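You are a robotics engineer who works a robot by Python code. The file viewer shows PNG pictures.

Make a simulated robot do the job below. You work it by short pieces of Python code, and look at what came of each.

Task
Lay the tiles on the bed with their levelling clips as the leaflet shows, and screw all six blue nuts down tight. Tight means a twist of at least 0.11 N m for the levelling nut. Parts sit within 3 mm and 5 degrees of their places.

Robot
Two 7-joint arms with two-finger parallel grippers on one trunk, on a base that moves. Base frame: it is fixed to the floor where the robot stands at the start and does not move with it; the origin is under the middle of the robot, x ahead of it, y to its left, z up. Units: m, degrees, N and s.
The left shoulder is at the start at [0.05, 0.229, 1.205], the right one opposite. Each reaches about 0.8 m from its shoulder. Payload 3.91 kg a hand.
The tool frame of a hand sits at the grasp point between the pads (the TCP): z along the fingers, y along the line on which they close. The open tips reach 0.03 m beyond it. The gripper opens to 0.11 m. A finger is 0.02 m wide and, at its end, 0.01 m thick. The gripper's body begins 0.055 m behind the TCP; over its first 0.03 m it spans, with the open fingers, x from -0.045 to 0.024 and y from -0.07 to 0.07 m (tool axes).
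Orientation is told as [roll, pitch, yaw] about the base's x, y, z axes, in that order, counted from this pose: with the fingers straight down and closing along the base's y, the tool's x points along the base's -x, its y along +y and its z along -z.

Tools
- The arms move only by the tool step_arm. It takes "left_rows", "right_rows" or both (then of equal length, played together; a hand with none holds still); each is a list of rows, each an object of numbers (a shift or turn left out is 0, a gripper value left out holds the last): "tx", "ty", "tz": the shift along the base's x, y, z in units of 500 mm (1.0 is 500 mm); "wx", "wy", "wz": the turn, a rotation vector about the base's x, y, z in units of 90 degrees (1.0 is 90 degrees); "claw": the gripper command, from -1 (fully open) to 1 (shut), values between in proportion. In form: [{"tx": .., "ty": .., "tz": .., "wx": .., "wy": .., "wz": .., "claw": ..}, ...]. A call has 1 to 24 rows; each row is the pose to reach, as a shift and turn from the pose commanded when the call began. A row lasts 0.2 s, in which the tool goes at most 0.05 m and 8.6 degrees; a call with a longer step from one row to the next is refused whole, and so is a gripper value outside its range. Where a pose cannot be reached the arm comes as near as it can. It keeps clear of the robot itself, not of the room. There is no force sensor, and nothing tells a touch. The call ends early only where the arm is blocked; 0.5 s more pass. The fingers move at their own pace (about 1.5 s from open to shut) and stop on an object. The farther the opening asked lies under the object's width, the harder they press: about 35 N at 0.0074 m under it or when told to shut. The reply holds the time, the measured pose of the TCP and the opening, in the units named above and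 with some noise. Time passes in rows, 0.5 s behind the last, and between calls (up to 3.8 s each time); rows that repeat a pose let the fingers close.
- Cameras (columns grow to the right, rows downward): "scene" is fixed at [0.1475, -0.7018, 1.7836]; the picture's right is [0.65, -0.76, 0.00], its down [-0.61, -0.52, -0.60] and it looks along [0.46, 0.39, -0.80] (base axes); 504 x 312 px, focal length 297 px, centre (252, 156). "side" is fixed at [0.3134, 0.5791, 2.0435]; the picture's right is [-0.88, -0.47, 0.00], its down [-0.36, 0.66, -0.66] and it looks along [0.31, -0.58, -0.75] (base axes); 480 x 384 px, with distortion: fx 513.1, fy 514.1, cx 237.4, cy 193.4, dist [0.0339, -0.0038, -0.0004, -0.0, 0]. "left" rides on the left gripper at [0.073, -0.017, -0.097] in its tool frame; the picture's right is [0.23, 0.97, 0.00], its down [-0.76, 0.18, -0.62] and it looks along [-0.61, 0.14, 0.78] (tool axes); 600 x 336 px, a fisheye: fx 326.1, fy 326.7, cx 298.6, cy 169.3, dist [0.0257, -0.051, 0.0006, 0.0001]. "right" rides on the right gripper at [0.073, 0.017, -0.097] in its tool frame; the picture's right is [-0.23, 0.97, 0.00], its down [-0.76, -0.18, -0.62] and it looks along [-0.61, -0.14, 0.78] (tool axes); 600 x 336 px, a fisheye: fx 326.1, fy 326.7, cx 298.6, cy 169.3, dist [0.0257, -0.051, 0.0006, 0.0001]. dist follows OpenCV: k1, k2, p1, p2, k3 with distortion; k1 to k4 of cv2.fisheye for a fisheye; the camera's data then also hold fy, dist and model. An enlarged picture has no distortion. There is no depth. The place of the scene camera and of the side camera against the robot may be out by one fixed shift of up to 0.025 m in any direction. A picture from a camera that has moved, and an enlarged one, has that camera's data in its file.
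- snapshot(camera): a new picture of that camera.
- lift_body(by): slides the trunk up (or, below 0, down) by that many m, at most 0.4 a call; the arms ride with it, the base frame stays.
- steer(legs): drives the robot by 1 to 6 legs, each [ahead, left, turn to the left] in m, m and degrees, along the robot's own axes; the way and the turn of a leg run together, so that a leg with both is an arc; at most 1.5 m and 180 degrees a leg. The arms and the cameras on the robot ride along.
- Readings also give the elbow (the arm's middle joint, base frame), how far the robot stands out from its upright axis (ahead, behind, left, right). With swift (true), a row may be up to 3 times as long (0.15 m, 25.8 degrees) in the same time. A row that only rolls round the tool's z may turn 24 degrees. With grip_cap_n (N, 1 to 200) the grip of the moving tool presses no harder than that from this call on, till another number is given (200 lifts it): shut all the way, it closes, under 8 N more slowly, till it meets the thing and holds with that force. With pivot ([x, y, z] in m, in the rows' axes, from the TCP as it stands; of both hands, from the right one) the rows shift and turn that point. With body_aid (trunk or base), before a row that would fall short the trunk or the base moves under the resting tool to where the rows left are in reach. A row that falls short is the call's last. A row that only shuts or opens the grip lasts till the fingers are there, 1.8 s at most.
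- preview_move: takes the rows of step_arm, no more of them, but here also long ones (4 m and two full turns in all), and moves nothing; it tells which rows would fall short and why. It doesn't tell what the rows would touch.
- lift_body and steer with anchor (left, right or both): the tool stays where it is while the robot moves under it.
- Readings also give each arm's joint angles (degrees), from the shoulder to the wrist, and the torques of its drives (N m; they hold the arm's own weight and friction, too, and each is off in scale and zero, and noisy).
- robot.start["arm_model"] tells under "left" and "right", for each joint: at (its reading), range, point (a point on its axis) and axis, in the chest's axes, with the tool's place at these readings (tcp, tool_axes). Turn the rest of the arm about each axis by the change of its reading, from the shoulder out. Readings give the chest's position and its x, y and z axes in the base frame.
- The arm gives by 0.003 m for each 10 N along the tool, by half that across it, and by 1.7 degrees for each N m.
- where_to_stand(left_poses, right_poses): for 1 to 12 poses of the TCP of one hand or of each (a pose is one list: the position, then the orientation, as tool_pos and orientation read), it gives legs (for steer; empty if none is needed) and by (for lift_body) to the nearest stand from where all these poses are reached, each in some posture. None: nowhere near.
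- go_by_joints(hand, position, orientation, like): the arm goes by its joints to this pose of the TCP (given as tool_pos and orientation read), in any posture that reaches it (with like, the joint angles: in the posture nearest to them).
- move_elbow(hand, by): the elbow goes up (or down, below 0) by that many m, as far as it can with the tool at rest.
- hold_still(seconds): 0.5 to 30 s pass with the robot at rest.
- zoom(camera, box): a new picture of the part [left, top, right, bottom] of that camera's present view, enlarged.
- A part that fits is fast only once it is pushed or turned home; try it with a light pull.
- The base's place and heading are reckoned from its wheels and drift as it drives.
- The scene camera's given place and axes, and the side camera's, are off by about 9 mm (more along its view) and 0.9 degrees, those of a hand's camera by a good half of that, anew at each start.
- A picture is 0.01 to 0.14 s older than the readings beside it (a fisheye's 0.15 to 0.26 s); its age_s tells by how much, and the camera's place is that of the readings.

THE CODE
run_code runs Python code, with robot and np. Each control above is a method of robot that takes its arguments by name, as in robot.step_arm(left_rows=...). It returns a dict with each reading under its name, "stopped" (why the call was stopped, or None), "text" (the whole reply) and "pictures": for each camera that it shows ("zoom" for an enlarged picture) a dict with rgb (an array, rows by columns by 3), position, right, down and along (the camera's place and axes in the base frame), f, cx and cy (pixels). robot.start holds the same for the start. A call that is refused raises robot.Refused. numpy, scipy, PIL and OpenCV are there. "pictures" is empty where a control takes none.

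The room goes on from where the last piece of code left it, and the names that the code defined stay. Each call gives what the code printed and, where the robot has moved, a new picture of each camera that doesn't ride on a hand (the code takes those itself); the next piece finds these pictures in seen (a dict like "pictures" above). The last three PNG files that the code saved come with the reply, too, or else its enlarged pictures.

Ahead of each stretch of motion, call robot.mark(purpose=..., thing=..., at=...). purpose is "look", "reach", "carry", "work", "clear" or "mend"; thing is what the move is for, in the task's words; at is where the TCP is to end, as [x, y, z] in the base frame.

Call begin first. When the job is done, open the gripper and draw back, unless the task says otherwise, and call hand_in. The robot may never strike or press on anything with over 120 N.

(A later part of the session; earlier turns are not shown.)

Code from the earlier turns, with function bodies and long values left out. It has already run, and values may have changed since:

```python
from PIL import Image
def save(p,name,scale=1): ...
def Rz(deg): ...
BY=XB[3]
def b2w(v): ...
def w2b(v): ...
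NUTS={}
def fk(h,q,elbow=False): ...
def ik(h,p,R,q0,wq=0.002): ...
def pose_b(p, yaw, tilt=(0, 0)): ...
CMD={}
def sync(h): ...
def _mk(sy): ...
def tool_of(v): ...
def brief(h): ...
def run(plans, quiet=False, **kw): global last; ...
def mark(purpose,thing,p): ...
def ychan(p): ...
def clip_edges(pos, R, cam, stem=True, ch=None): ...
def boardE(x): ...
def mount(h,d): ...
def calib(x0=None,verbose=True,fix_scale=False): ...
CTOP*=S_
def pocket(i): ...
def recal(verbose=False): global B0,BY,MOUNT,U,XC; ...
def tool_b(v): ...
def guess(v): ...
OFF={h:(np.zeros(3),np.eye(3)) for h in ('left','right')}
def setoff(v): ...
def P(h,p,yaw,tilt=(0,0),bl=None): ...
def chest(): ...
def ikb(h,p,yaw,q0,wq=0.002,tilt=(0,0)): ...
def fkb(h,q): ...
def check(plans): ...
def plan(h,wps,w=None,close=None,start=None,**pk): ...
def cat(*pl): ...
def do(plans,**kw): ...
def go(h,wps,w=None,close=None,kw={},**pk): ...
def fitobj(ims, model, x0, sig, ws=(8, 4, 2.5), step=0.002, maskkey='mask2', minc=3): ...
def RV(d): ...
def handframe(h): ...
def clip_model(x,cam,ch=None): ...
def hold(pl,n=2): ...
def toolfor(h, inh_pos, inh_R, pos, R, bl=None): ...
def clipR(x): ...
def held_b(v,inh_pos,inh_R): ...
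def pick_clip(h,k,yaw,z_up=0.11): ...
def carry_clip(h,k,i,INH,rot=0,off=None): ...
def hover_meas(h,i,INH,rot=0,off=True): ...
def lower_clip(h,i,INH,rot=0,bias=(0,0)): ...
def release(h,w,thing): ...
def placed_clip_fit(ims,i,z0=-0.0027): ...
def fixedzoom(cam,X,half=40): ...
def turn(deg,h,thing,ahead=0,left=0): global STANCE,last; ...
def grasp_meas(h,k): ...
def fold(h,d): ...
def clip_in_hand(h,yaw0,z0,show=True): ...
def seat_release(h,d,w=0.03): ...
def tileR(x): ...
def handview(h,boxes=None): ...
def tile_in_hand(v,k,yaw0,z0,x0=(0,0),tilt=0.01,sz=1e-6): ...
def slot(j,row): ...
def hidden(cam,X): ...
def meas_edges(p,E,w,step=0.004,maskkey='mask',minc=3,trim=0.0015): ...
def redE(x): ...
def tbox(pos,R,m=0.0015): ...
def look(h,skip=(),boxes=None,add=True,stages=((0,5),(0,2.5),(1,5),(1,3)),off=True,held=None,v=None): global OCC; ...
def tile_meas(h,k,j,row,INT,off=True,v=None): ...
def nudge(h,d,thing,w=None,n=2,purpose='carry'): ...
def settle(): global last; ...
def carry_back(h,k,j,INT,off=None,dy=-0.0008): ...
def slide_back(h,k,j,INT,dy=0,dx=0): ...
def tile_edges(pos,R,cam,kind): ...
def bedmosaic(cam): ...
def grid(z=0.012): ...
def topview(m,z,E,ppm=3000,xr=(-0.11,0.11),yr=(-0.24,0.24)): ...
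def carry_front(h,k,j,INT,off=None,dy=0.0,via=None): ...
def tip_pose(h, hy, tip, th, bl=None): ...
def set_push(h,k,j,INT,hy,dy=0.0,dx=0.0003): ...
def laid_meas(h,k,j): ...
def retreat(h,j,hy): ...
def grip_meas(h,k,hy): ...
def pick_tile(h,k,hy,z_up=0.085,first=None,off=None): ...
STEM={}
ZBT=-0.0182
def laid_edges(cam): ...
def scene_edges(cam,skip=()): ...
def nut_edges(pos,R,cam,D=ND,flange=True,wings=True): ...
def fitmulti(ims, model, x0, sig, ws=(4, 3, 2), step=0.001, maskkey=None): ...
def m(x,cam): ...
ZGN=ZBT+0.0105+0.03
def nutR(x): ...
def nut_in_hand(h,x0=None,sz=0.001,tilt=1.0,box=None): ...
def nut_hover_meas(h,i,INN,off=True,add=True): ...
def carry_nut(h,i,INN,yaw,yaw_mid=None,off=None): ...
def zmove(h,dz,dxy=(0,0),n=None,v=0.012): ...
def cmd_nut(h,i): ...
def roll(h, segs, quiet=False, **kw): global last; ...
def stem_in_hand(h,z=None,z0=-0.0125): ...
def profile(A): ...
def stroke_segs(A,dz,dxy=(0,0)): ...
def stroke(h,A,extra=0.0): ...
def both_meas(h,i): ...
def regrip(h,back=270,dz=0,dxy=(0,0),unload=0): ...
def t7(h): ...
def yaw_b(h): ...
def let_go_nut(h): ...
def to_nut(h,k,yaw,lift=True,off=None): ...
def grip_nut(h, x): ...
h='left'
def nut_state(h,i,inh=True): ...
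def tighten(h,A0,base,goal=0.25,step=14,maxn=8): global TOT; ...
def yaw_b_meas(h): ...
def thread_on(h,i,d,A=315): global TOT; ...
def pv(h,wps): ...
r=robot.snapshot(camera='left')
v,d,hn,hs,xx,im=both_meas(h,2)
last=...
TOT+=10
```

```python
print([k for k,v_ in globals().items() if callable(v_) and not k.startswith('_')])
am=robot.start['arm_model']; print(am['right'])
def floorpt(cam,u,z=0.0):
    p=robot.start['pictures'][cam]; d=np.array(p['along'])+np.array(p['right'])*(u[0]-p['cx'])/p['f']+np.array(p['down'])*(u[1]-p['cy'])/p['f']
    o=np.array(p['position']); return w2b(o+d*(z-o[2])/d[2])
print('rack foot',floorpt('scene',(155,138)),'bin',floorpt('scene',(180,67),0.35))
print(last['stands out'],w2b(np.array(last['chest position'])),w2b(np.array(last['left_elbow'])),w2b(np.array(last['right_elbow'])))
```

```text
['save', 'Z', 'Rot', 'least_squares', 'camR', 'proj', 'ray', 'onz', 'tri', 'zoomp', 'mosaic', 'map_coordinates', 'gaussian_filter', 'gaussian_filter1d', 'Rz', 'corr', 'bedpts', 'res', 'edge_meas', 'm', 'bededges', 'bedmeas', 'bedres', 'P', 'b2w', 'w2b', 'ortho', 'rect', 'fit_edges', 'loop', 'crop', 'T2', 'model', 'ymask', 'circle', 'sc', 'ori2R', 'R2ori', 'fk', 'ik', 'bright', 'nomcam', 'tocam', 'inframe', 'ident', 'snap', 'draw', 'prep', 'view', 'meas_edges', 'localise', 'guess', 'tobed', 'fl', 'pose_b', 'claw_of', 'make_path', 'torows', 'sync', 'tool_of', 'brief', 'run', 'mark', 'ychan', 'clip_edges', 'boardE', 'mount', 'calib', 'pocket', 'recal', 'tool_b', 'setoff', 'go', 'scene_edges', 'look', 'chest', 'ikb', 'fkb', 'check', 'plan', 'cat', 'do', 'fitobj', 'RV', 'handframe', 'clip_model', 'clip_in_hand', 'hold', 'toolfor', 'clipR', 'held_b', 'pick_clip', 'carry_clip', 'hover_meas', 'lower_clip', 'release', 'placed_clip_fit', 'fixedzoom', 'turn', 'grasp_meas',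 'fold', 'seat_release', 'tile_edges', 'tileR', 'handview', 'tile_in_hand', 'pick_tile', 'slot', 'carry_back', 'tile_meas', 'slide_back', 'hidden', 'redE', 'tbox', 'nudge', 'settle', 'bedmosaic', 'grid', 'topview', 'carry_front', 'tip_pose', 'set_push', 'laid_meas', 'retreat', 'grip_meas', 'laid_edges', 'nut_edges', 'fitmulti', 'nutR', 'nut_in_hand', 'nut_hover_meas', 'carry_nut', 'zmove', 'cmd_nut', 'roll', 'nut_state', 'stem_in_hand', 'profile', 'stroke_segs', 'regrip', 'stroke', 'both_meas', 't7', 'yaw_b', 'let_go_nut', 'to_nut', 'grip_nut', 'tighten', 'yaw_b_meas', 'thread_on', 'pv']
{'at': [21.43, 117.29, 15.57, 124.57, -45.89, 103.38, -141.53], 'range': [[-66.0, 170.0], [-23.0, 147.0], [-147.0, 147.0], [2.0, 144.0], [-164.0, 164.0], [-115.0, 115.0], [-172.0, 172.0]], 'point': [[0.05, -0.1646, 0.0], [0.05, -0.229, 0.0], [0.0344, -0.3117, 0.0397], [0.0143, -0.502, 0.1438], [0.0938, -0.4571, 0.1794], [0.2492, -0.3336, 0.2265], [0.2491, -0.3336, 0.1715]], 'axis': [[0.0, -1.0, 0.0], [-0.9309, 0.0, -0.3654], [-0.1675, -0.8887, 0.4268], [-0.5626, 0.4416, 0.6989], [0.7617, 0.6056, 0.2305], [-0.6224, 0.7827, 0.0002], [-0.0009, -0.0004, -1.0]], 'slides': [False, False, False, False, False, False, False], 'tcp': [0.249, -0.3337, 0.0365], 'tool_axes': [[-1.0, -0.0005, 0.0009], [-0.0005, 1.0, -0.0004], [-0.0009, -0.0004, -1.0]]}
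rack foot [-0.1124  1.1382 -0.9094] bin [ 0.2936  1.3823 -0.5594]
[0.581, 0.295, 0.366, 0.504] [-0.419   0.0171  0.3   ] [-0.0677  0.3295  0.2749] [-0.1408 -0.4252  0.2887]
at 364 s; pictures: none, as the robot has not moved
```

```python
def ik_st(h,p,yaw,c,hd,q0):
    R=Rz(BY).T@pose_b(p,yaw)[1]; Rc=Rz(hd); q,e,a=ik(h,Rc.T@(np.array(p)-np.r_[c,0.296]),Rc.T@R,np.array(q0,float)); el=np.r_[c,0.296]+Rc@fk(h,q,True)[2]
    return q.round(0),round(e,1),el.round(2)
q0=last['right_joint angles']
for c,hd in [((-0.419,0.017),0),((-0.419,0.017),33),((-0.425,-0.13),22),((-0.425,-0.2),20),((-0.425,-0.2),27)]:
    print(c,hd)
    n=NUTS['N5']; print('  N5',ik_st('right',[n[0],n[1],ZGN],-53.6,c,hd,q0),ik_st('right',[n[0],n[1],0.1],-53.6,c,hd,q0))
    n=NUTS['N3']; print('  N3',ik_st('right',[n[0],n[1],ZGN],-47,c,hd,q0),ik_st('right',[n[0],n[1],0.1],-47,c,hd,q0))
    for i in (3,4,5): print('  stem',i,ik_st('right',[0,STEM[i][1],0.055],0,c,hd,q0))
```

```text
(-0.419, 0.017) 0
  N5 (array([  82.,   19.,  -85.,    8.,  -94.,   70., -137.]), np.float64(35.2), array([-0.07, -0.29,  0.25])) (array([  89.,   19.,  -93.,    8.,  -88.,   78., -138.]), np.float64(31.7), array([-0.07, -0.29,  0.29]))
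  N3 (array([ 82.,  -8., -90.,  26., -95.,  83., -99.]), np.float64(0.0), array([-0.07, -0.15,  0.25])) (array([ 89.,  -5., -88.,  32., -92.,  90., -96.]), np.float64(0.0), array([-0.06, -0.16,  0.29]))
  stem 3 (array([  84.,   26.,  -92.,  103.,  -97.,   87., -102.]), np.float64(0.0), array([-0.08, -0.33,  0.26]))
  stem 4 (array([  83.,   39.,  -92.,  110.,  -97.,   86., -109.]), np.float64(0.0), array([-0.12, -0.39,  0.27]))
  stem 5 (array([  83.,   52.,  -92.,  112.,  -96.,   85., -120.]), np.float64(0.0), array([-0.17, -0.45,  0.27]))
(-0.419, 0.017) 33
  N5 (array([  74.,   72.,  -87.,   32.,  -82.,   79., -134.]), np.float64(0.0), array([-0.  , -0.33,  0.26])) (array([  87.,   75.,  -87.,   36.,  -91.,   90., -132.]), np.float64(0.0), array([-0.01, -0.34,  0.29]))
  N3 (array([ 80.,  56., -90.,  86., -95.,  81., -70.]), np.float64(0.0), array([ 0.04, -0.25,  0.26])) (array([ 87.,  57., -87.,  88., -91.,  90., -69.]), np.float64(0.0), array([ 0.04, -0.26,  0.29]))
  stem 3 (array([ 81.,  74., -92., 133., -99.,  84., -88.]), np.float64(0.0), array([-0.01, -0.34,  0.28]))
  stem 4 (array([  81.,   92.,  -94.,  137.,  -99.,   81., -101.]), np.float64(0.0), array([-0.08, -0.4 ,  0.29]))
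  stem 5 (array([  81.,  109.,  -95.,  137.,  -98.,   79., -119.]), np.float64(0.0), array([-0.16, -0.44,  0.31]))
(-0.425, -0.13) 22
  N5 (array([  80.,   47.,  -87.,   37.,  -90.,   82., -114.]), np.float64(0.0), array([-0.01, -0.44,  0.26])) (array([  88.,   49.,  -87.,   41.,  -92.,   90., -112.]), np.float64(0.0), array([-0.01, -0.45,  0.29]))
  N3 (array([ 82.,   8., -90.,  40., -95.,  83., -79.]), np.float64(0.0), array([-0.  , -0.23,  0.25])) (array([ 89.,   9., -88.,  43., -92.,  90., -77.]), np.float64(0.0), array([ 0.01, -0.24,  0.29]))
  stem 3 (array([ 83.,  28., -91., 103., -97.,  87., -83.]), np.float64(0.0), array([ 0.02, -0.34,  0.26]))
  stem 4 (array([ 83.,  43., -91., 115., -98.,  87., -86.]), np.float64(0.0), array([ 0.  , -0.42,  0.26]))
  stem 5 (array([ 82.,  59., -91., 124., -98.,  85., -93.]), np.float64(0.0), array([-0.03, -0.49,  0.27]))
(-0.425, -0.2) 20
  N5 (array([  81.,   36.,  -88.,   35.,  -92.,   82., -108.]), np.float64(0.0), array([ 0.  , -0.47,  0.25])) (array([  89.,   38.,  -88.,   39.,  -92.,   90., -106.]), np.float64(0.0), array([ 0.  , -0.48,  0.29]))
  N3 (array([  83.,  -16., -108.,    8.,  -75.,   77.,  -90.]), np.float64(11.9), array([-0.06, -0.2 ,  0.25])) (array([  91.,  -16., -108.,    8.,  -72.,   85.,  -90.]), np.float64(9.2), array([-0.06, -0.2 ,  0.29]))
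  stem 3 (array([ 83.,  13., -91.,  87., -96.,  87., -86.]), np.float64(0.0), array([ 0.  , -0.34,  0.26]))
  stem 4 (array([ 83.,  27., -91., 102., -97.,  87., -85.]), np.float64(0.0), array([ 0.01, -0.42,  0.26]))
  stem 5 (array([ 83.,  42., -91., 114., -97.,  87., -87.]), np.float64(0.0), array([-0.01, -0.5 ,  0.26]))
(-0.425, -0.2) 27
  N5 (array([  80.,   52.,  -88.,   49.,  -91.,   81., -102.]), np.float64(0.0), array([ 0.01, -0.49,  0.26])) (array([  88.,   54.,  -87.,   53.,  -92.,   90., -100.]), np.float64(0.0), array([ 0.01, -0.5 ,  0.29]))
  N3 (array([ 82.,  -4., -89.,  18., -94.,  83., -84.]), np.float64(0.0), array([-0.02, -0.21,  0.25])) (array([ 89.,   1., -88.,  26., -92.,  90., -80.]), np.float64(0.0), array([-0.01, -0.23,  0.29]))
  stem 3 (array([ 83.,  22., -91.,  95., -97.,  87., -81.]), np.float64(0.0), array([ 0.03, -0.34,  0.26]))
  stem 4 (array([ 83.,  37., -91., 109., -97.,  87., -80.]), np.float64(0.0), array([ 0.03, -0.42,  0.26]))
  stem 5 (array([ 82.,  52., -91., 121., -98.,  86., -84.]), np.float64(0.0), array([ 0.01, -0.5 ,  0.27]))
at 364 s; pictures: none, as the robot has not moved
```

```python
h='left'; let_go_nut(h)
p0=w2b(CMD[h][0]); y0=yaw_b(h); OFF[h]=(np.zeros(3),np.eye(3))
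park=[-0.02,0.36,0.15]
mark('clear','blue nut',b2w(park))
go(h,[(CMD[h][0]+[0,0,0.115-p0[2]],CMD[h][1],0.02),P(h,park,80)],w=0.044)
h='right'; print(OFF[h],w2b(CMD[h][0]),yaw_b(h))
n=NUTS['N4']; mark('reach','blue nut',b2w([n[0],n[1],ZGN]))
go(h,[P(h,[n[0],n[1],ZGN+0.01],-43.4)],w=0.044,vend=0.012); settle()
x,im,z=nut_in_hand(h,np.array([0,0,ZBT-ZGN-0.01,45,0,0]),sz=0.001,tilt=0.05); Image.fromarray(im).save('a.png'); print(brief(h))
```

```text
t=368.1 left err=[-1.3  0.4 -1.1] w=0.0442 q=[98.1, 73.7, -91.0, 113.6, -84.9, 95.2, -59.7] t7=-0.05 chest=1.2045
(array([-0.0013,  0.0002, -0.0015]), array([[ 1.    , -0.0033, -0.0031],
       [ 0.0033,  1.    , -0.0075],
       [ 0.0031,  0.0075,  1.    ]])) [ 0.1073 -0.2581  0.0951] -42.92734386815864
t=369.4 right err=[ 2.6  1.1 -0.9] w=0.0442 q=[80.8, 46.3, -89.8, 83.2, -95.2, 82.8, -99.8] t7=-0.03 chest=1.2045
nut in hand [ 0.0003 -0.0008 -0.0478 44.73   -0.0646 -0.2296] (125, 0.37)
t=370.0 right err=[ 2.8  1.  -1. ] w=0.0442 q=[80.8, 46.3, -89.8, 83.0, -95.2, 82.8, -99.8] t7=-0.01 chest=1.2045
at 370 s; pictures: scene, side, a.png
```

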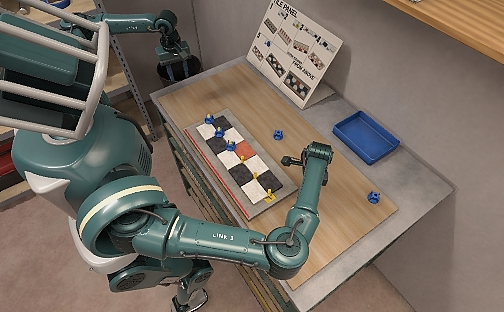

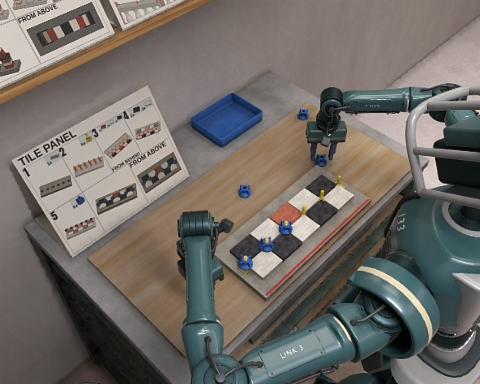

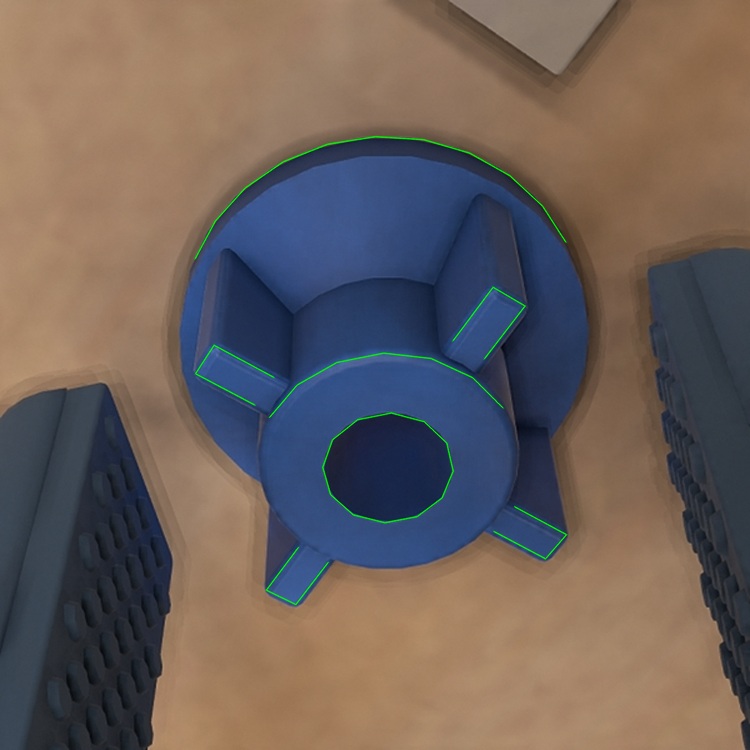

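```python
ms=bedmosaic('side'); mc=bedmosaic('scene')
for i in range(0,6):
    r=placed_clip_fit([ms,mc],i); print(i,(r[0][:3]+[0,0,CTOP]).round(4),STEM[i].round(4),r[1:])
a=topview(ms,0.012,grid()); b=topview(mc,0.012,grid())
Image.fromarray(a).save('a.png'); Image.fromarray(b).save('b.png')
```

```text
0 [0.0005 0.1956 0.0445] [-0.0005  0.1959  0.0441] ((44, 0.11),)
1 [-0.0005  0.1168  0.0445] [-0.001   0.1175  0.0443] ((44, 0.12),)
2 [0.0005 0.0385 0.0446] [0.0005 0.0388 0.0442] ((45, 0.1),)
3 [ 0.0005 -0.0392  0.0442] [ 0.0005 -0.039   0.0442] ((43, 0.11),)
4 [-0.0002 -0.1172  0.0441] [-0.0003 -0.1171  0.0442] ((46, 0.16),)
5 [-0.0004 -0.1961  0.0443] [-0.0004 -0.196   0.0442] ((46, 0.07),)
at 370 s; pictures: a.png, b.png
```

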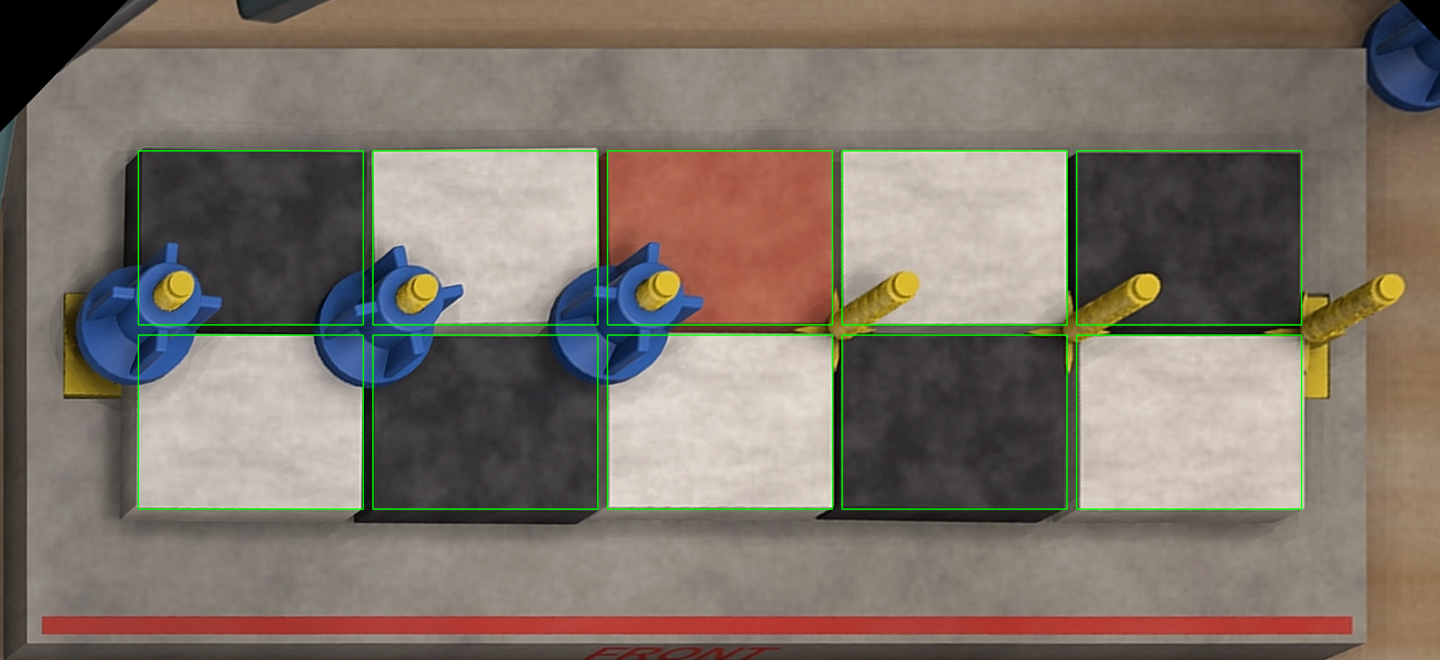

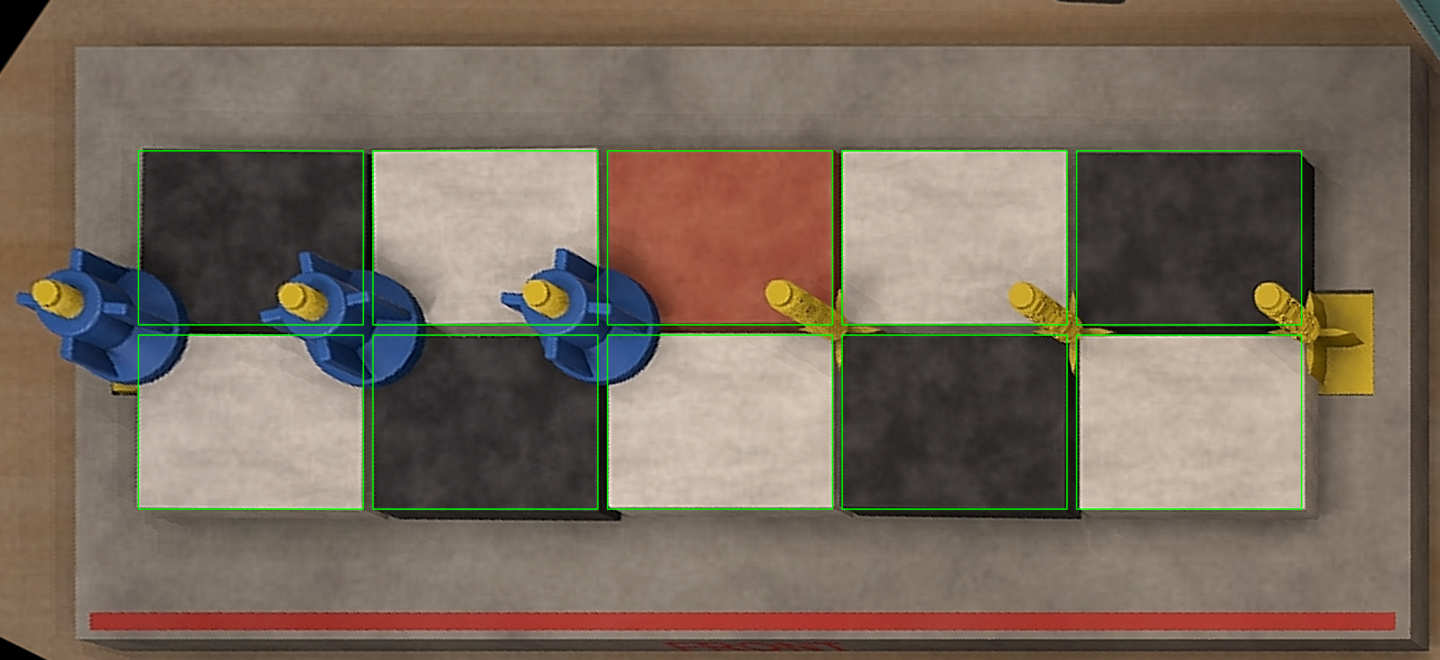

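```python
for i in range(3,6): STEM[i]=placed_clip_fit([ms,mc],i)[0][:3]+[0,0,CTOP]
x2,im,z=grip_nut('right',x); Image.fromarray(im).save('a.png')
```

```text
t=371.6 right err=[1.2 1.3 0.7] w=0.0246 q=[80.1, 46.3, -90.0, 82.9, -95.6, 82.0, -99.4] t7=0.0 chest=1.2045
nut in hand [-0.0001  0.     -0.0404 45.2233  0.0325 -0.1552] (114, 0.45)
at 372 s; pictures: scene, side, a.png
```

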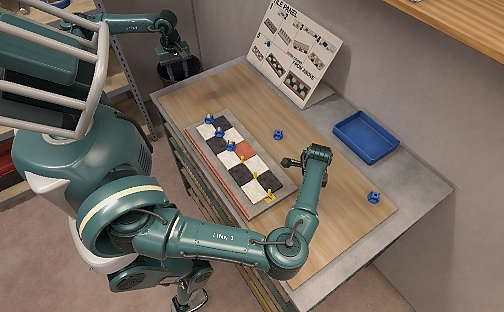

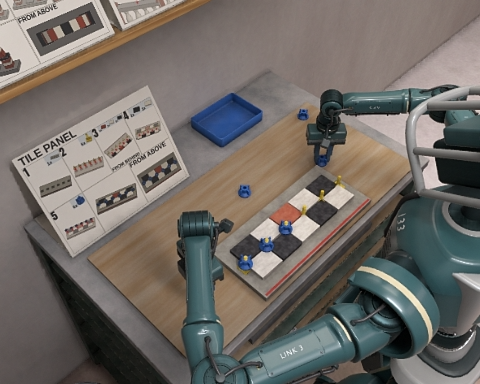

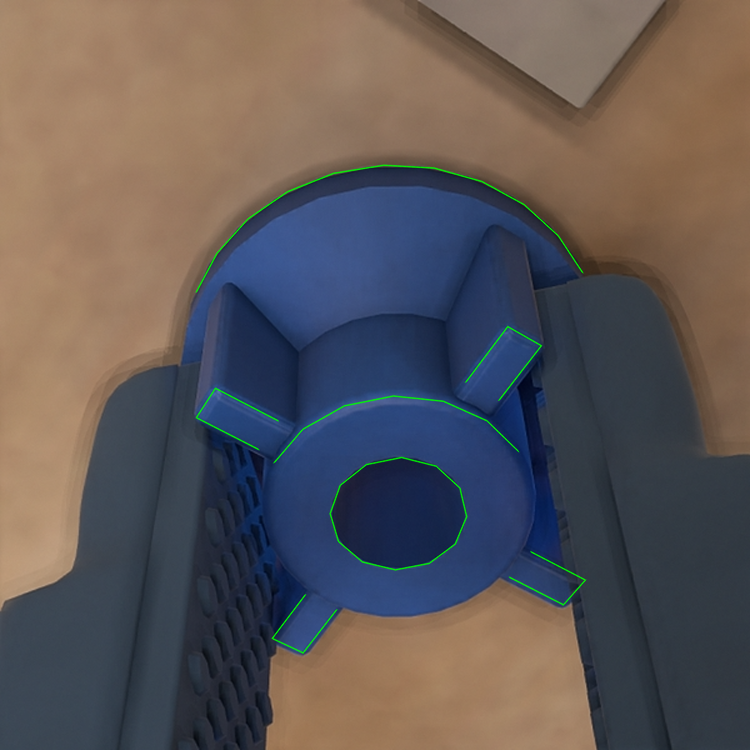

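```python
INN=np.array([-0.0001,0.0,-0.0404,45,0,0])
v,d=carry_nut('right',5,INN,36,off=(np.array([-0.0008,0,0.0]),OFF['right'][1]))
print(brief(h)); save(v['full'],'a.png',1.5)
```

```text
t=374.4 right err=[ 0.8 -0.1 -0.3] w=0.0244 q=[86.3, 53.3, -88.6, 113.6, -92.6, 89.0, -155.7] t7=-0.05 chest=1.2026
loc (502, 0.23, array([0., 0., 0.])) vs guess [-0.3 -0.   1.1] [-0.01 -0.08 -0.04]
right tool in bed [-0.0005 -0.1963  0.0879] [ 0.16 -0.36 36.05] off [-0.6  0.1 -0.2] [0.15 0.1  0.14]
nut bottom vs stem top mm [-0.09  0.02  3.23] height over tiles 35.49 tilt [ 0.16 -0.36 36.05]
t=375.0 right err=[ 0.8 -0.1 -0.4] w=0.0244 q=[86.3, 53.3, -88.6, 113.6, -92.6, 89.0, -155.7] t7=0.0 chest=1.2026
at 375 s; pictures: scene, side, a.png
```

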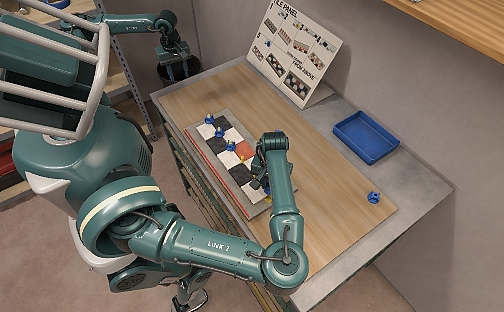

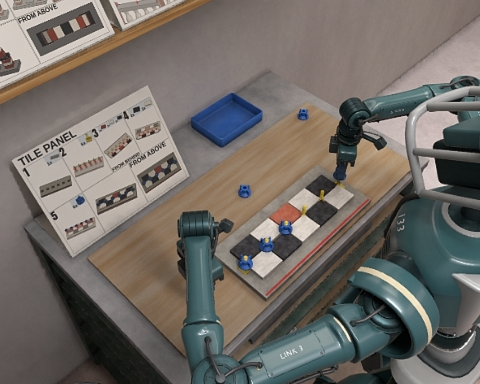

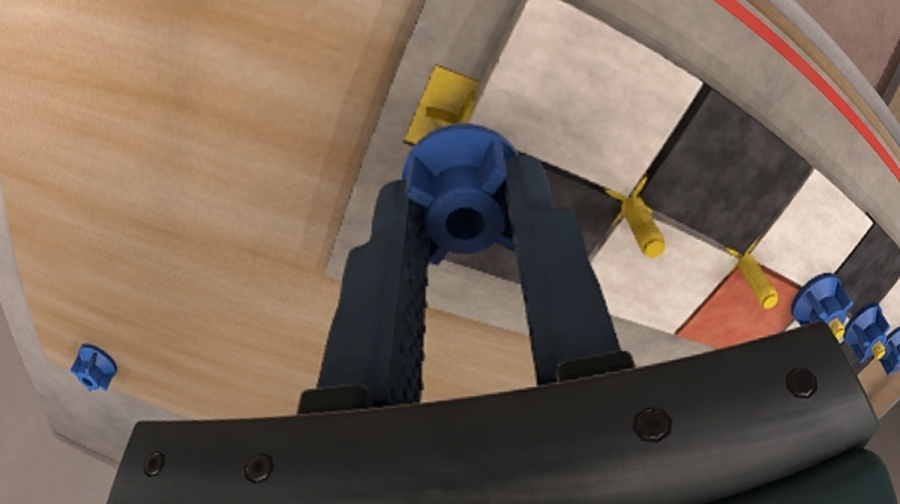

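```python
v,d=thread_on(h,5,d)
```

```text
t=376.0 right err=[ 0.6  1.5 -0.1] w=0.0244 q=[85.5, 53.2, -89.0, 113.5, -93.5, 88.3, -155.7] t7=-0.02 chest=1.2026
loc (472, 0.21, array([0., 0., 0.])) vs guess [-0.7 -0.9  2.4] [-0.05  0.03 -0.06]
  height over tiles 29.69 cmd 28.26 dxy [-0.02  0.03] yaw [ 0.15 -0.35 36.04] w 0.0244 torques [11.19, 0.12, 5.67, 0.07, -0.07, -0.05, -0.02]
[-0.0221  0.0263 -2.5724] -4.000321959630411
t=377.5 right err=[0.8 1.2 1.4] w=0.0243 q=[83.0, 53.1, -90.2, 113.2, -96.2, 85.9, -155.7] t7=0.02 chest=1.2027
loc (399, 0.18, array([0., 0., 0.])) vs guess [-0.8 -1.   1.9] [0.06 0.03 0.01]
  height over tiles 7.36 cmd 4.26 dxy [-0.92 -0.08] yaw [ 0.16 -0.32 36.05] w 0.0243 torques [9.64, -0.1, 4.61, 0.25, 0.01, -0.19, 0.02]
  nut in hand z -39.20 yaw 44.1 (82, 0.45); gap by height 8.56, by stem 7.86 (24, 0.14)
loc (305, 0.26, array([0., 0., 0.])) vs guess [ 3.3 -2.1  1.7] [-0.24 -0.31  2.41]
  height over tiles 4.63 cmd 3.65 dxy [-0.16 -0.17] yaw [-0.48 -0.15 83.21] w 0.0243 torques [9.35, 0.69, 4.8, 0.95, 0.44, 0.06, 0.03]
  nut in hand z -39.17 yaw 46.0 (88, 0.42); gap by height 5.87, by stem 6.04 (24, 0.2)
t=380.9 right err=[1.  1.7 2.2] w=0.0243 q=[74.7, 52.6, -80.2, 113.1, -99.4, 91.0, 158.9] t7=0.03 chest=1.2021
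at 381 s; pictures: scene, side, a.png, b.png
```

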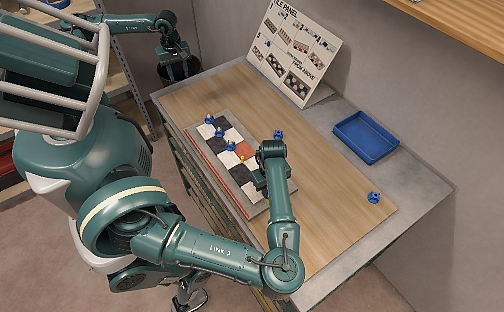

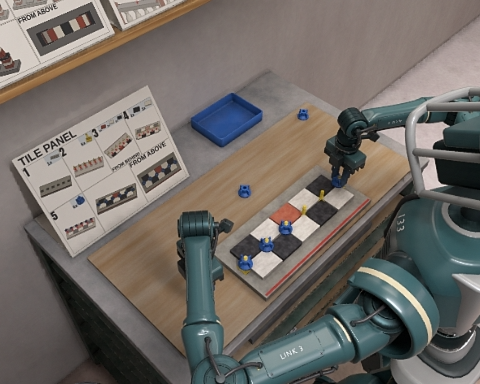

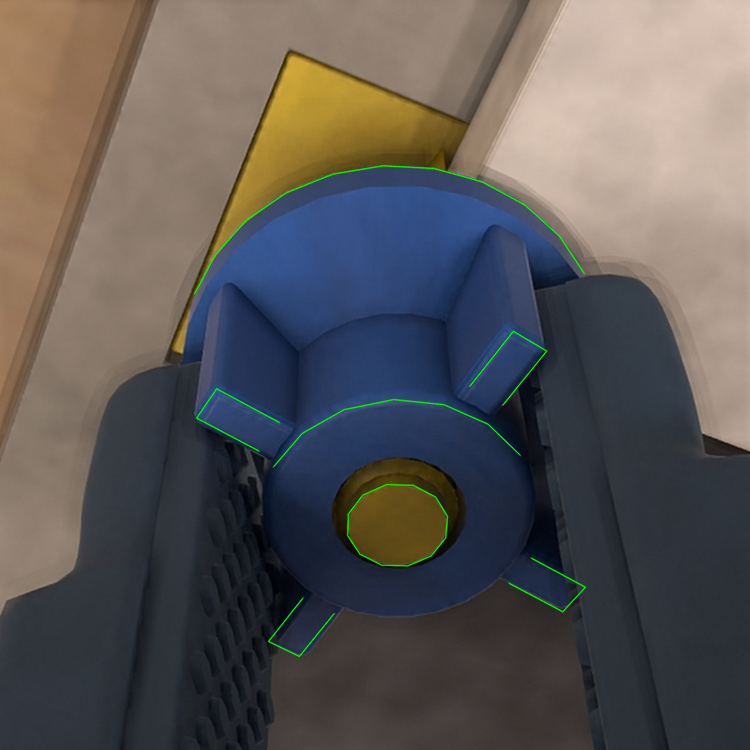

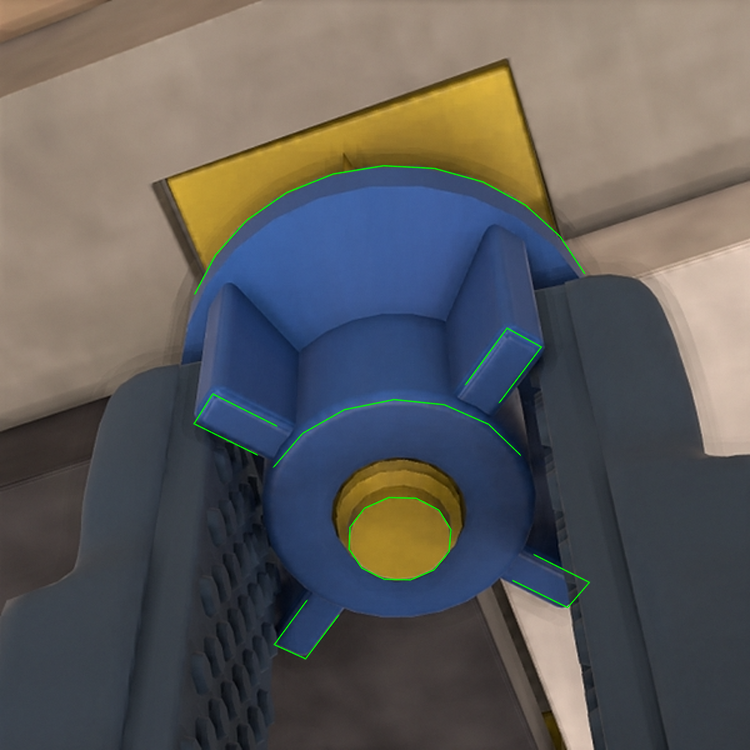

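```python
mark('work','blue nut',CMD[h][0]+[0,0,-0.0014])
regrip(h,270,unload=0.0009); print(last[h+'_width'],t7(h))
stroke(h,270); TOT+=270; print(TOT,brief(h))
regrip(h,270); print(last[h+'_width'],t7(h))
stroke(h,270); TOT+=270; print(TOT,brief(h))
v,d,hn,hs,xx,im=both_meas(h,5); Image.fromarray(im).save('a.png')
```

```text
0.0246 -0.02
585 t=388.4 right err=[ 1.6 -0.3 -0.9] w=0.0244 q=[74.4, 52.5, -80.1, 113.2, -99.8, 91.0, 158.7] t7=0.03 chest=1.2032
0.0245 -0.02
855 t=395.8 right err=[ 0.7 -0.1 -0.1] w=0.0246 q=[72.4, 52.5, -78.7, 113.0, -101.0, 91.0, 158.3] t7=0.01 chest=1.2076
loc (293, 0.27, array([0.    , 0.0001, 0.0001])) vs guess [ 3.8 -2.2 -0.4] [ 0.03 -0.    3.17]
  height over tiles 1.85 cmd 2.30 dxy [ 0.1  -0.11] yaw [-0.36 -0.51 84.21] w 0.0246 torques [10.89, 1.15, 5.95, 0.74, -0.08, 0.17, 0.01]
  nut in hand z -38.24 yaw 46.0 (86, 0.34); gap by height 4.01, by stem 3.94 (20, 0.19)
at 396 s; pictures: scene, side, a.png
```

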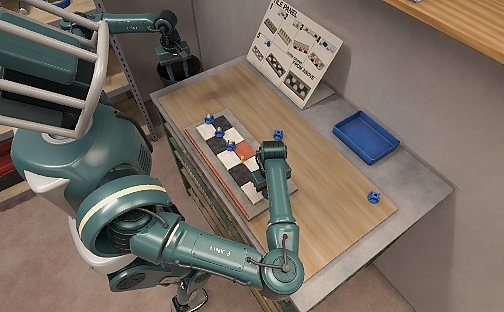

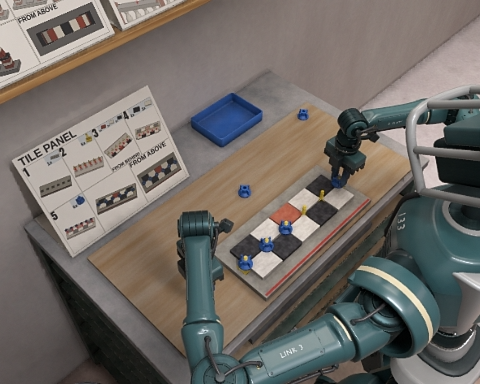

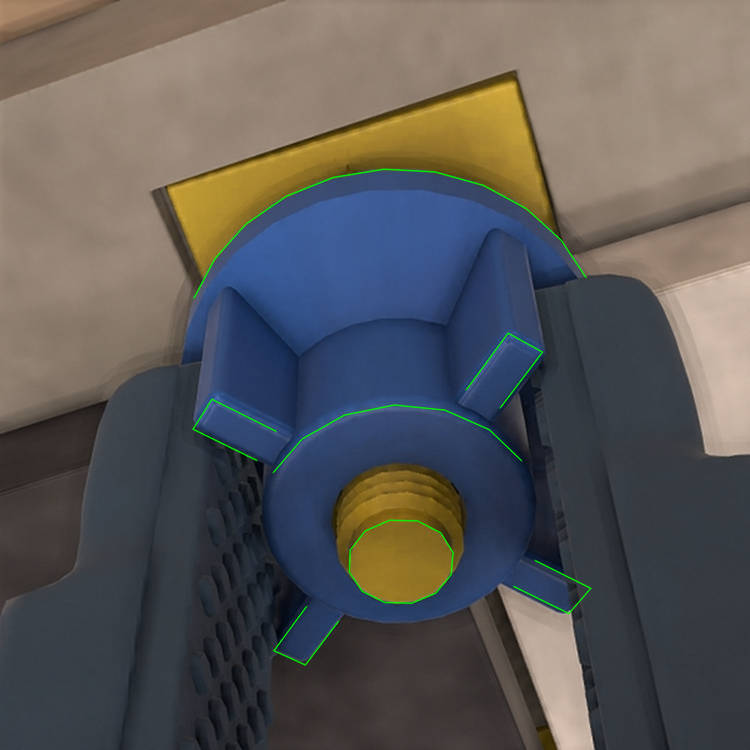

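```python
mark('work','blue nut',CMD[h][0]+[0,0,-0.0019])
regrip(h,270,dz=0.0002); print(last[h+'_width'],t7(h))
stroke(h,270); TOT+=270; print(TOT,brief(h))
regrip(h,270); print(last[h+'_width'],t7(h))
stroke(h,250); TOT+=250; print(TOT,brief(h))
v,d,hn,hs,xx,im=both_meas(h,5); Image.fromarray(im).save('a.png')
```

```text
0.0244 -0.01
1125 t=403.6 right err=[ 0.2 -0.3 -0.9] w=0.0244 q=[76.2, 52.9, -82.0, 113.3, -98.9, 90.0, 158.6] t7=0.04 chest=1.1978
0.0244 -0.02
1375 t=411.0 right err=[ 0.6  0.4 -0.7] w=0.0241 q=[75.4, 52.7, -81.6, 112.9, -99.3, 89.9, 138.5] t7=0.03 chest=1.2019
loc (256, 0.15, array([0., 0., 0.])) vs guess [3.5 0.6 1.2] [-0.02 -0.13  2.9 ]
  height over tiles 0.21 cmd 0.33 dxy [ 0.12 -0.27] yaw [ -0.39  -0.38 103.96] w 0.0241 torques [11.14, 1.06, 5.93, 0.76, 0.0, 0.02, 0.03]
  nut in hand z -39.04 yaw 46.1 (93, 0.4); gap by height 1.57, by stem 1.58 (24, 0.19)
at 411 s; pictures: scene, side, a.png
```

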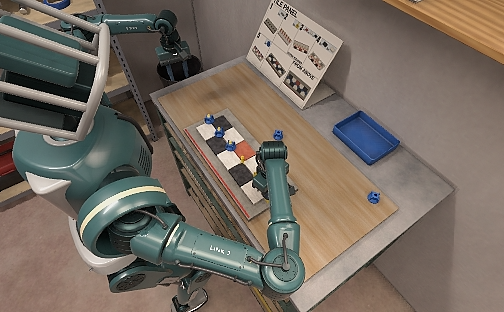

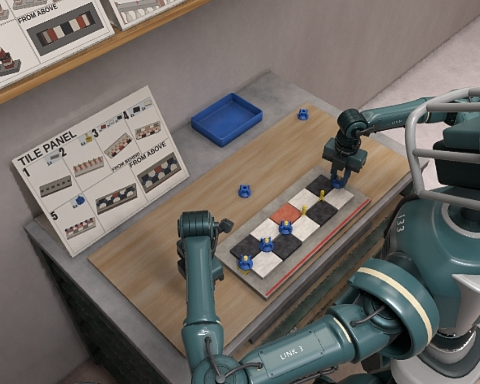

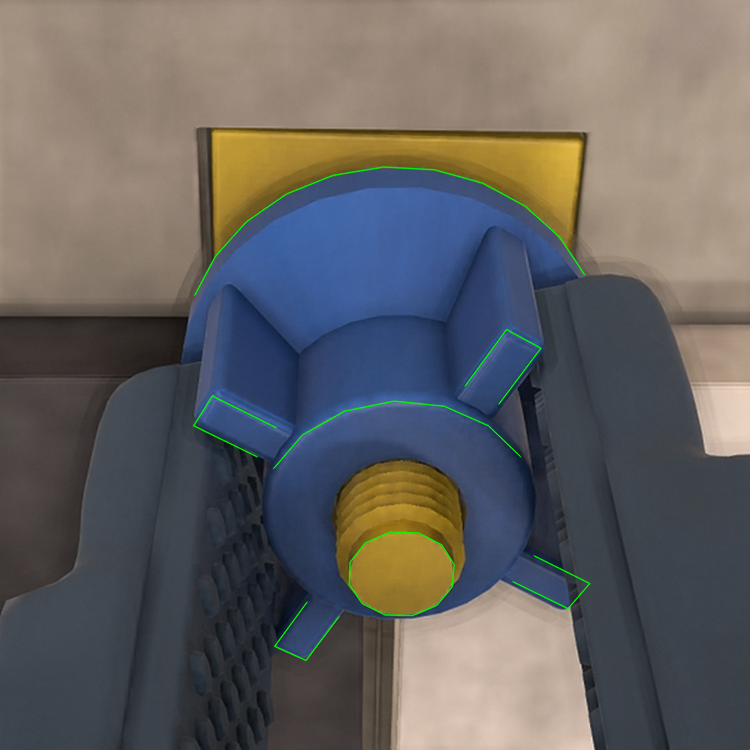

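```python
mark('work','blue nut',CMD[h][0]+[0,0,-0.0004])
regrip(h,180); print(last[h+'_width'],t7(h),(yaw_b_meas(h)-yaw_b(h)+180)%360-180)
T=tighten(h,70,0.02,goal=0.24,step=12,maxn=5)
```

```text
0.0248 -0.01 0.08862275659393504
1445 t7 0.08 twist 0.06 yaw lag -0.11 w 0.0243 j7 28.8
1457 t7 0.2 twist 0.18 yaw lag 0.19 w 0.0242 j7 40.4
1468.0 t7 0.29 twist 0.27 yaw lag 0.49 w 0.0242 j7 51.2
at 417 s; pictures: scene, side
```

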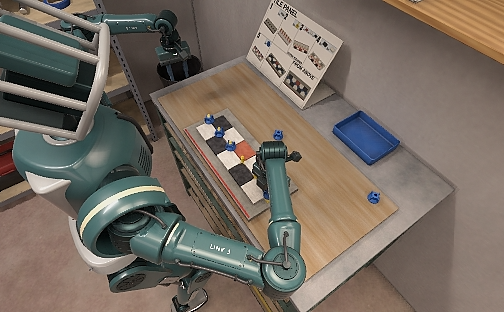

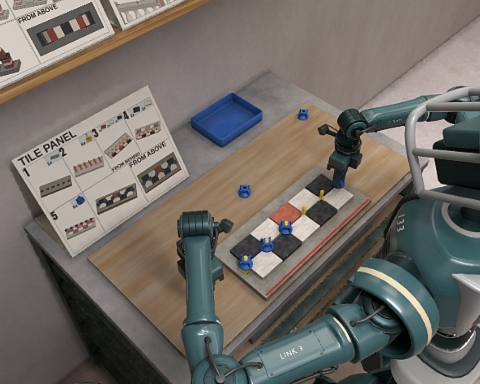

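```python
print(yaw_b(h))
let_go_nut(h)
x,im,z=to_nut(h,'N3',-47,off=(np.array([-0.001,0,0.0005]),OFF['right'][1])); Image.fromarray(im).save('a.png'); print(brief(h))
```

```text
-171.81225112181863
t=422.2 right err=[ 1.2  1.8 -1.3] w=0.0442 q=[82.5, -6.8, -88.4, 28.7, -95.5, 85.1, -97.3] t7=0.03 chest=1.2
nut in hand [ 0.0013 -0.0003 -0.0502 45.2578  0.1421 -0.0777] (124, 0.38)
t=422.8 right err=[ 1.2  1.9 -1.4] w=0.0442 q=[82.5, -6.8, -88.4, 28.7, -95.5, 85.0, -97.2] t7=0.01 chest=1.2
at 423 s; pictures: scene, side, a.png
```

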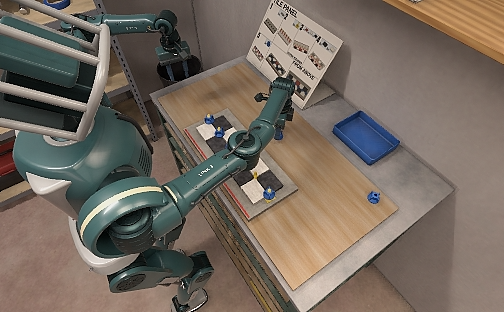

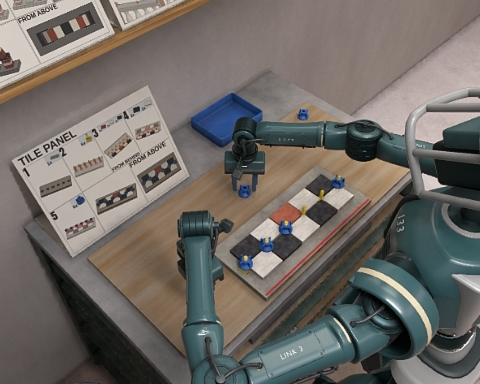

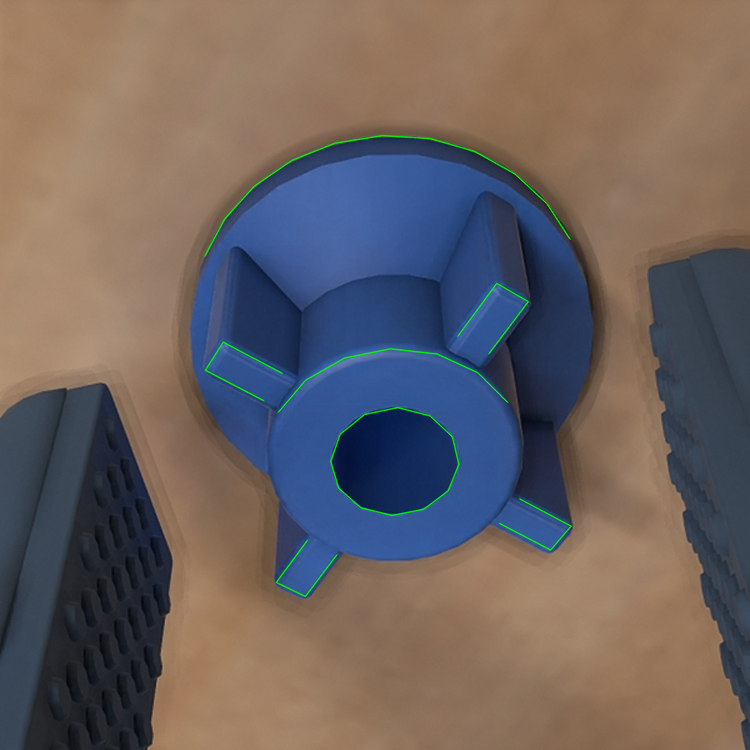

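```python
ms=bedmosaic('side'); mc=bedmosaic('scene')
for i in (4,5):
    r=placed_clip_fit([ms,mc],i); print(i,(r[0][:3]+[0,0,CTOP]).round(4),STEM[i].round(4),r[1:])
x2,im,z=grip_nut('right',x); Image.fromarray(im).save('a.png')
```

```text
4 [ 0.0006 -0.1171  0.0442] [-0.0002 -0.1172  0.0441] ((45, 0.15),)
5 [-0.0001 -0.1955  0.0446] [-0.0004 -0.1961  0.0443] ((44, 0.07),)
t=424.8 right err=[ 1.3 -0.3 -1.1] w=0.0244 q=[81.6, -7.5, -88.7, 26.8, -95.7, 84.0, -98.9] t7=-0.02 chest=1.2
nut in hand [-0.0003  0.     -0.0403 45.2664  0.1636  0.3357] (108, 0.45)
at 425 s; pictures: scene, side, a.png
```

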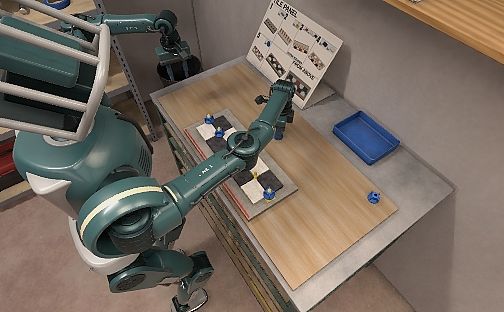

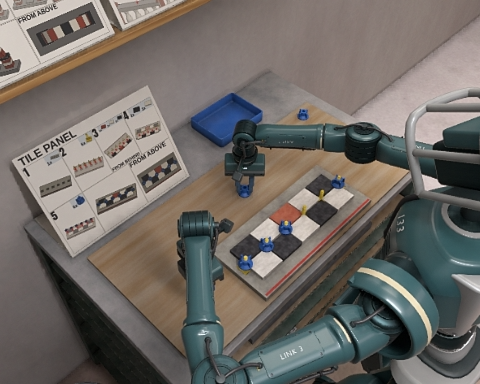

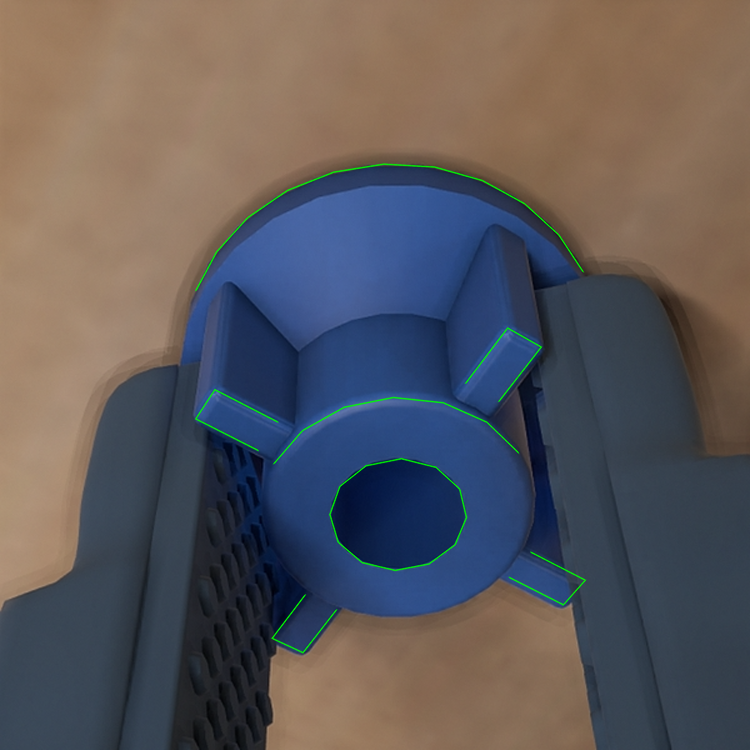

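```python
STEM[4]=placed_clip_fit([ms,mc],4)[0][:3]+[0,0,CTOP]
INN=np.array([-0.0001,0.0,-0.0404,45,0,0])
v,d=carry_nut('right',4,INN,47,off=(np.array([-0.0007,0,0.0]),OFF['right'][1]))
print(brief(h)); save(v['full'],'a.png',1.5)
```

```text
t=428.1 right err=[1.6 1.2 0.9] w=0.0244 q=[85.3, 39.6, -86.9, 110.5, -93.2, 91.3, -156.2] t7=0.03 chest=1.2
loc (446, 0.33, array([0.0001, 0.    , 0.    ])) vs guess [-0.5 -1.2 -0. ] [-0.06 -0.04  0.09]
right tool in bed [-0.0002 -0.1171  0.0884] [ 0.17  0.01 46.95] off [ 0.  -0.2 -0.9] [0.02 0.   0.19]
nut bottom vs stem top mm [-0.9   0.02  3.86] height over tiles 36.05 tilt [ 0.17  0.01 46.95]
t=428.7 right err=[-0.8  0.2  0.9] w=0.0244 q=[85.4, 39.6, -86.9, 110.6, -93.1, 91.3, -156.1] t7=0.0 chest=1.2
at 429 s; pictures: scene, side, a.png
```

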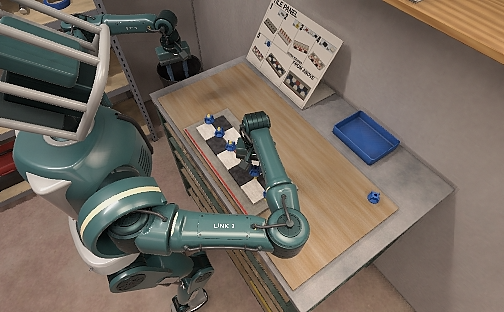

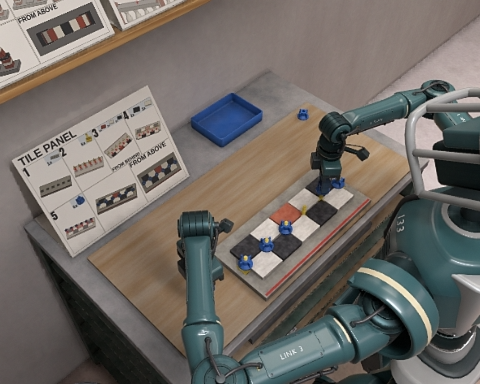

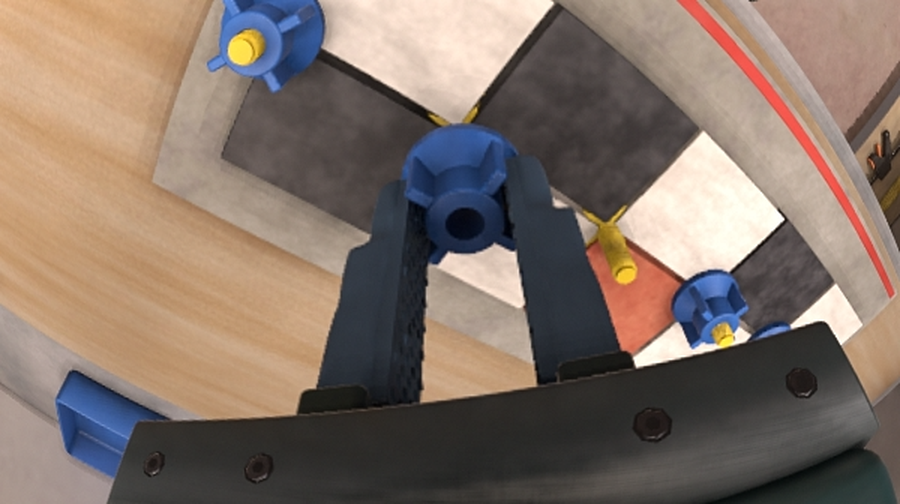

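```python
def thread_on(h,i,d,A=315):
    global TOT
    mark('carry','blue nut',b2w(STEM[i]+[0,0,-0.026-INN[2]]))
    run({h:zmove(h,-d[2]-0.0045,-d[:2]*0.8,n=4)})
    v,d=nut_state(h,i); print(d*1000,cmd_nut(h,i)*1000)
    assert d[2]<-0.0022 and np.abs(d[:2]).max()<0.001,'not entered?'
    run({h:zmove(h,-0.0280-cmd_nut(h,i),-d[:2]*0.8,v=0.02)})
    v,d,hn,hs,xx,im=both_meas(h,i); Image.fromarray(im).save('a.png')
    assert d[2]<-0.024,'not down?'
    mark('work','blue nut',CMD[h][0]+[0,0,-0.0006])
    stroke(h,A,extra=-0.0007); TOT=A
    v,d,hn,hs,xx,im=both_meas(h,i); print(brief(h)); Image.fromarray(im).save('b.png')
    return v,d
v,d=thread_on(h,4,d)
```

```text
t=429.9 right err=[ 2.6  0.6 -1.8] w=0.0244 q=[84.4, 39.3, -87.5, 110.0, -94.2, 90.5, -156.4] t7=0.0 chest=1.2
loc (461, 0.33, array([0.0001, 0.0001, 0.0001])) vs guess [ 0.5 -0.8  1.8] [0.03 0.07 0.01]
  height over tiles 26.47 cmd 27.68 dxy [1.01 0.51] yaw [ 0.27  0.19 46.9 ] w 0.0244 torques [12.78, 0.44, 5.96, 0.53, -0.16, -0.18, 0.0]
[ 1.0067  0.5097 -5.7101] -4.500194759848641
Traceback (most recent call last):
  File "code136", line 14, in <module>
    v,d=thread_on(h,4,d)
        ~~~~~~~~~^^^^^^^
  File "code136", line 6, in thread_on
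    assert d[2]<-0.0022 and np.abs(d[:2]).max()<0.001,'not entered?'
           ^^^^^^^^^^^^^^^^^^^^^^^^^^^^^^^^^^^^^^^^^^
AssertionError: not entered?
at 430 s; pictures: scene, side, 1677_zoom.png, 1678_zoom.png, 1679_zoom.png
```

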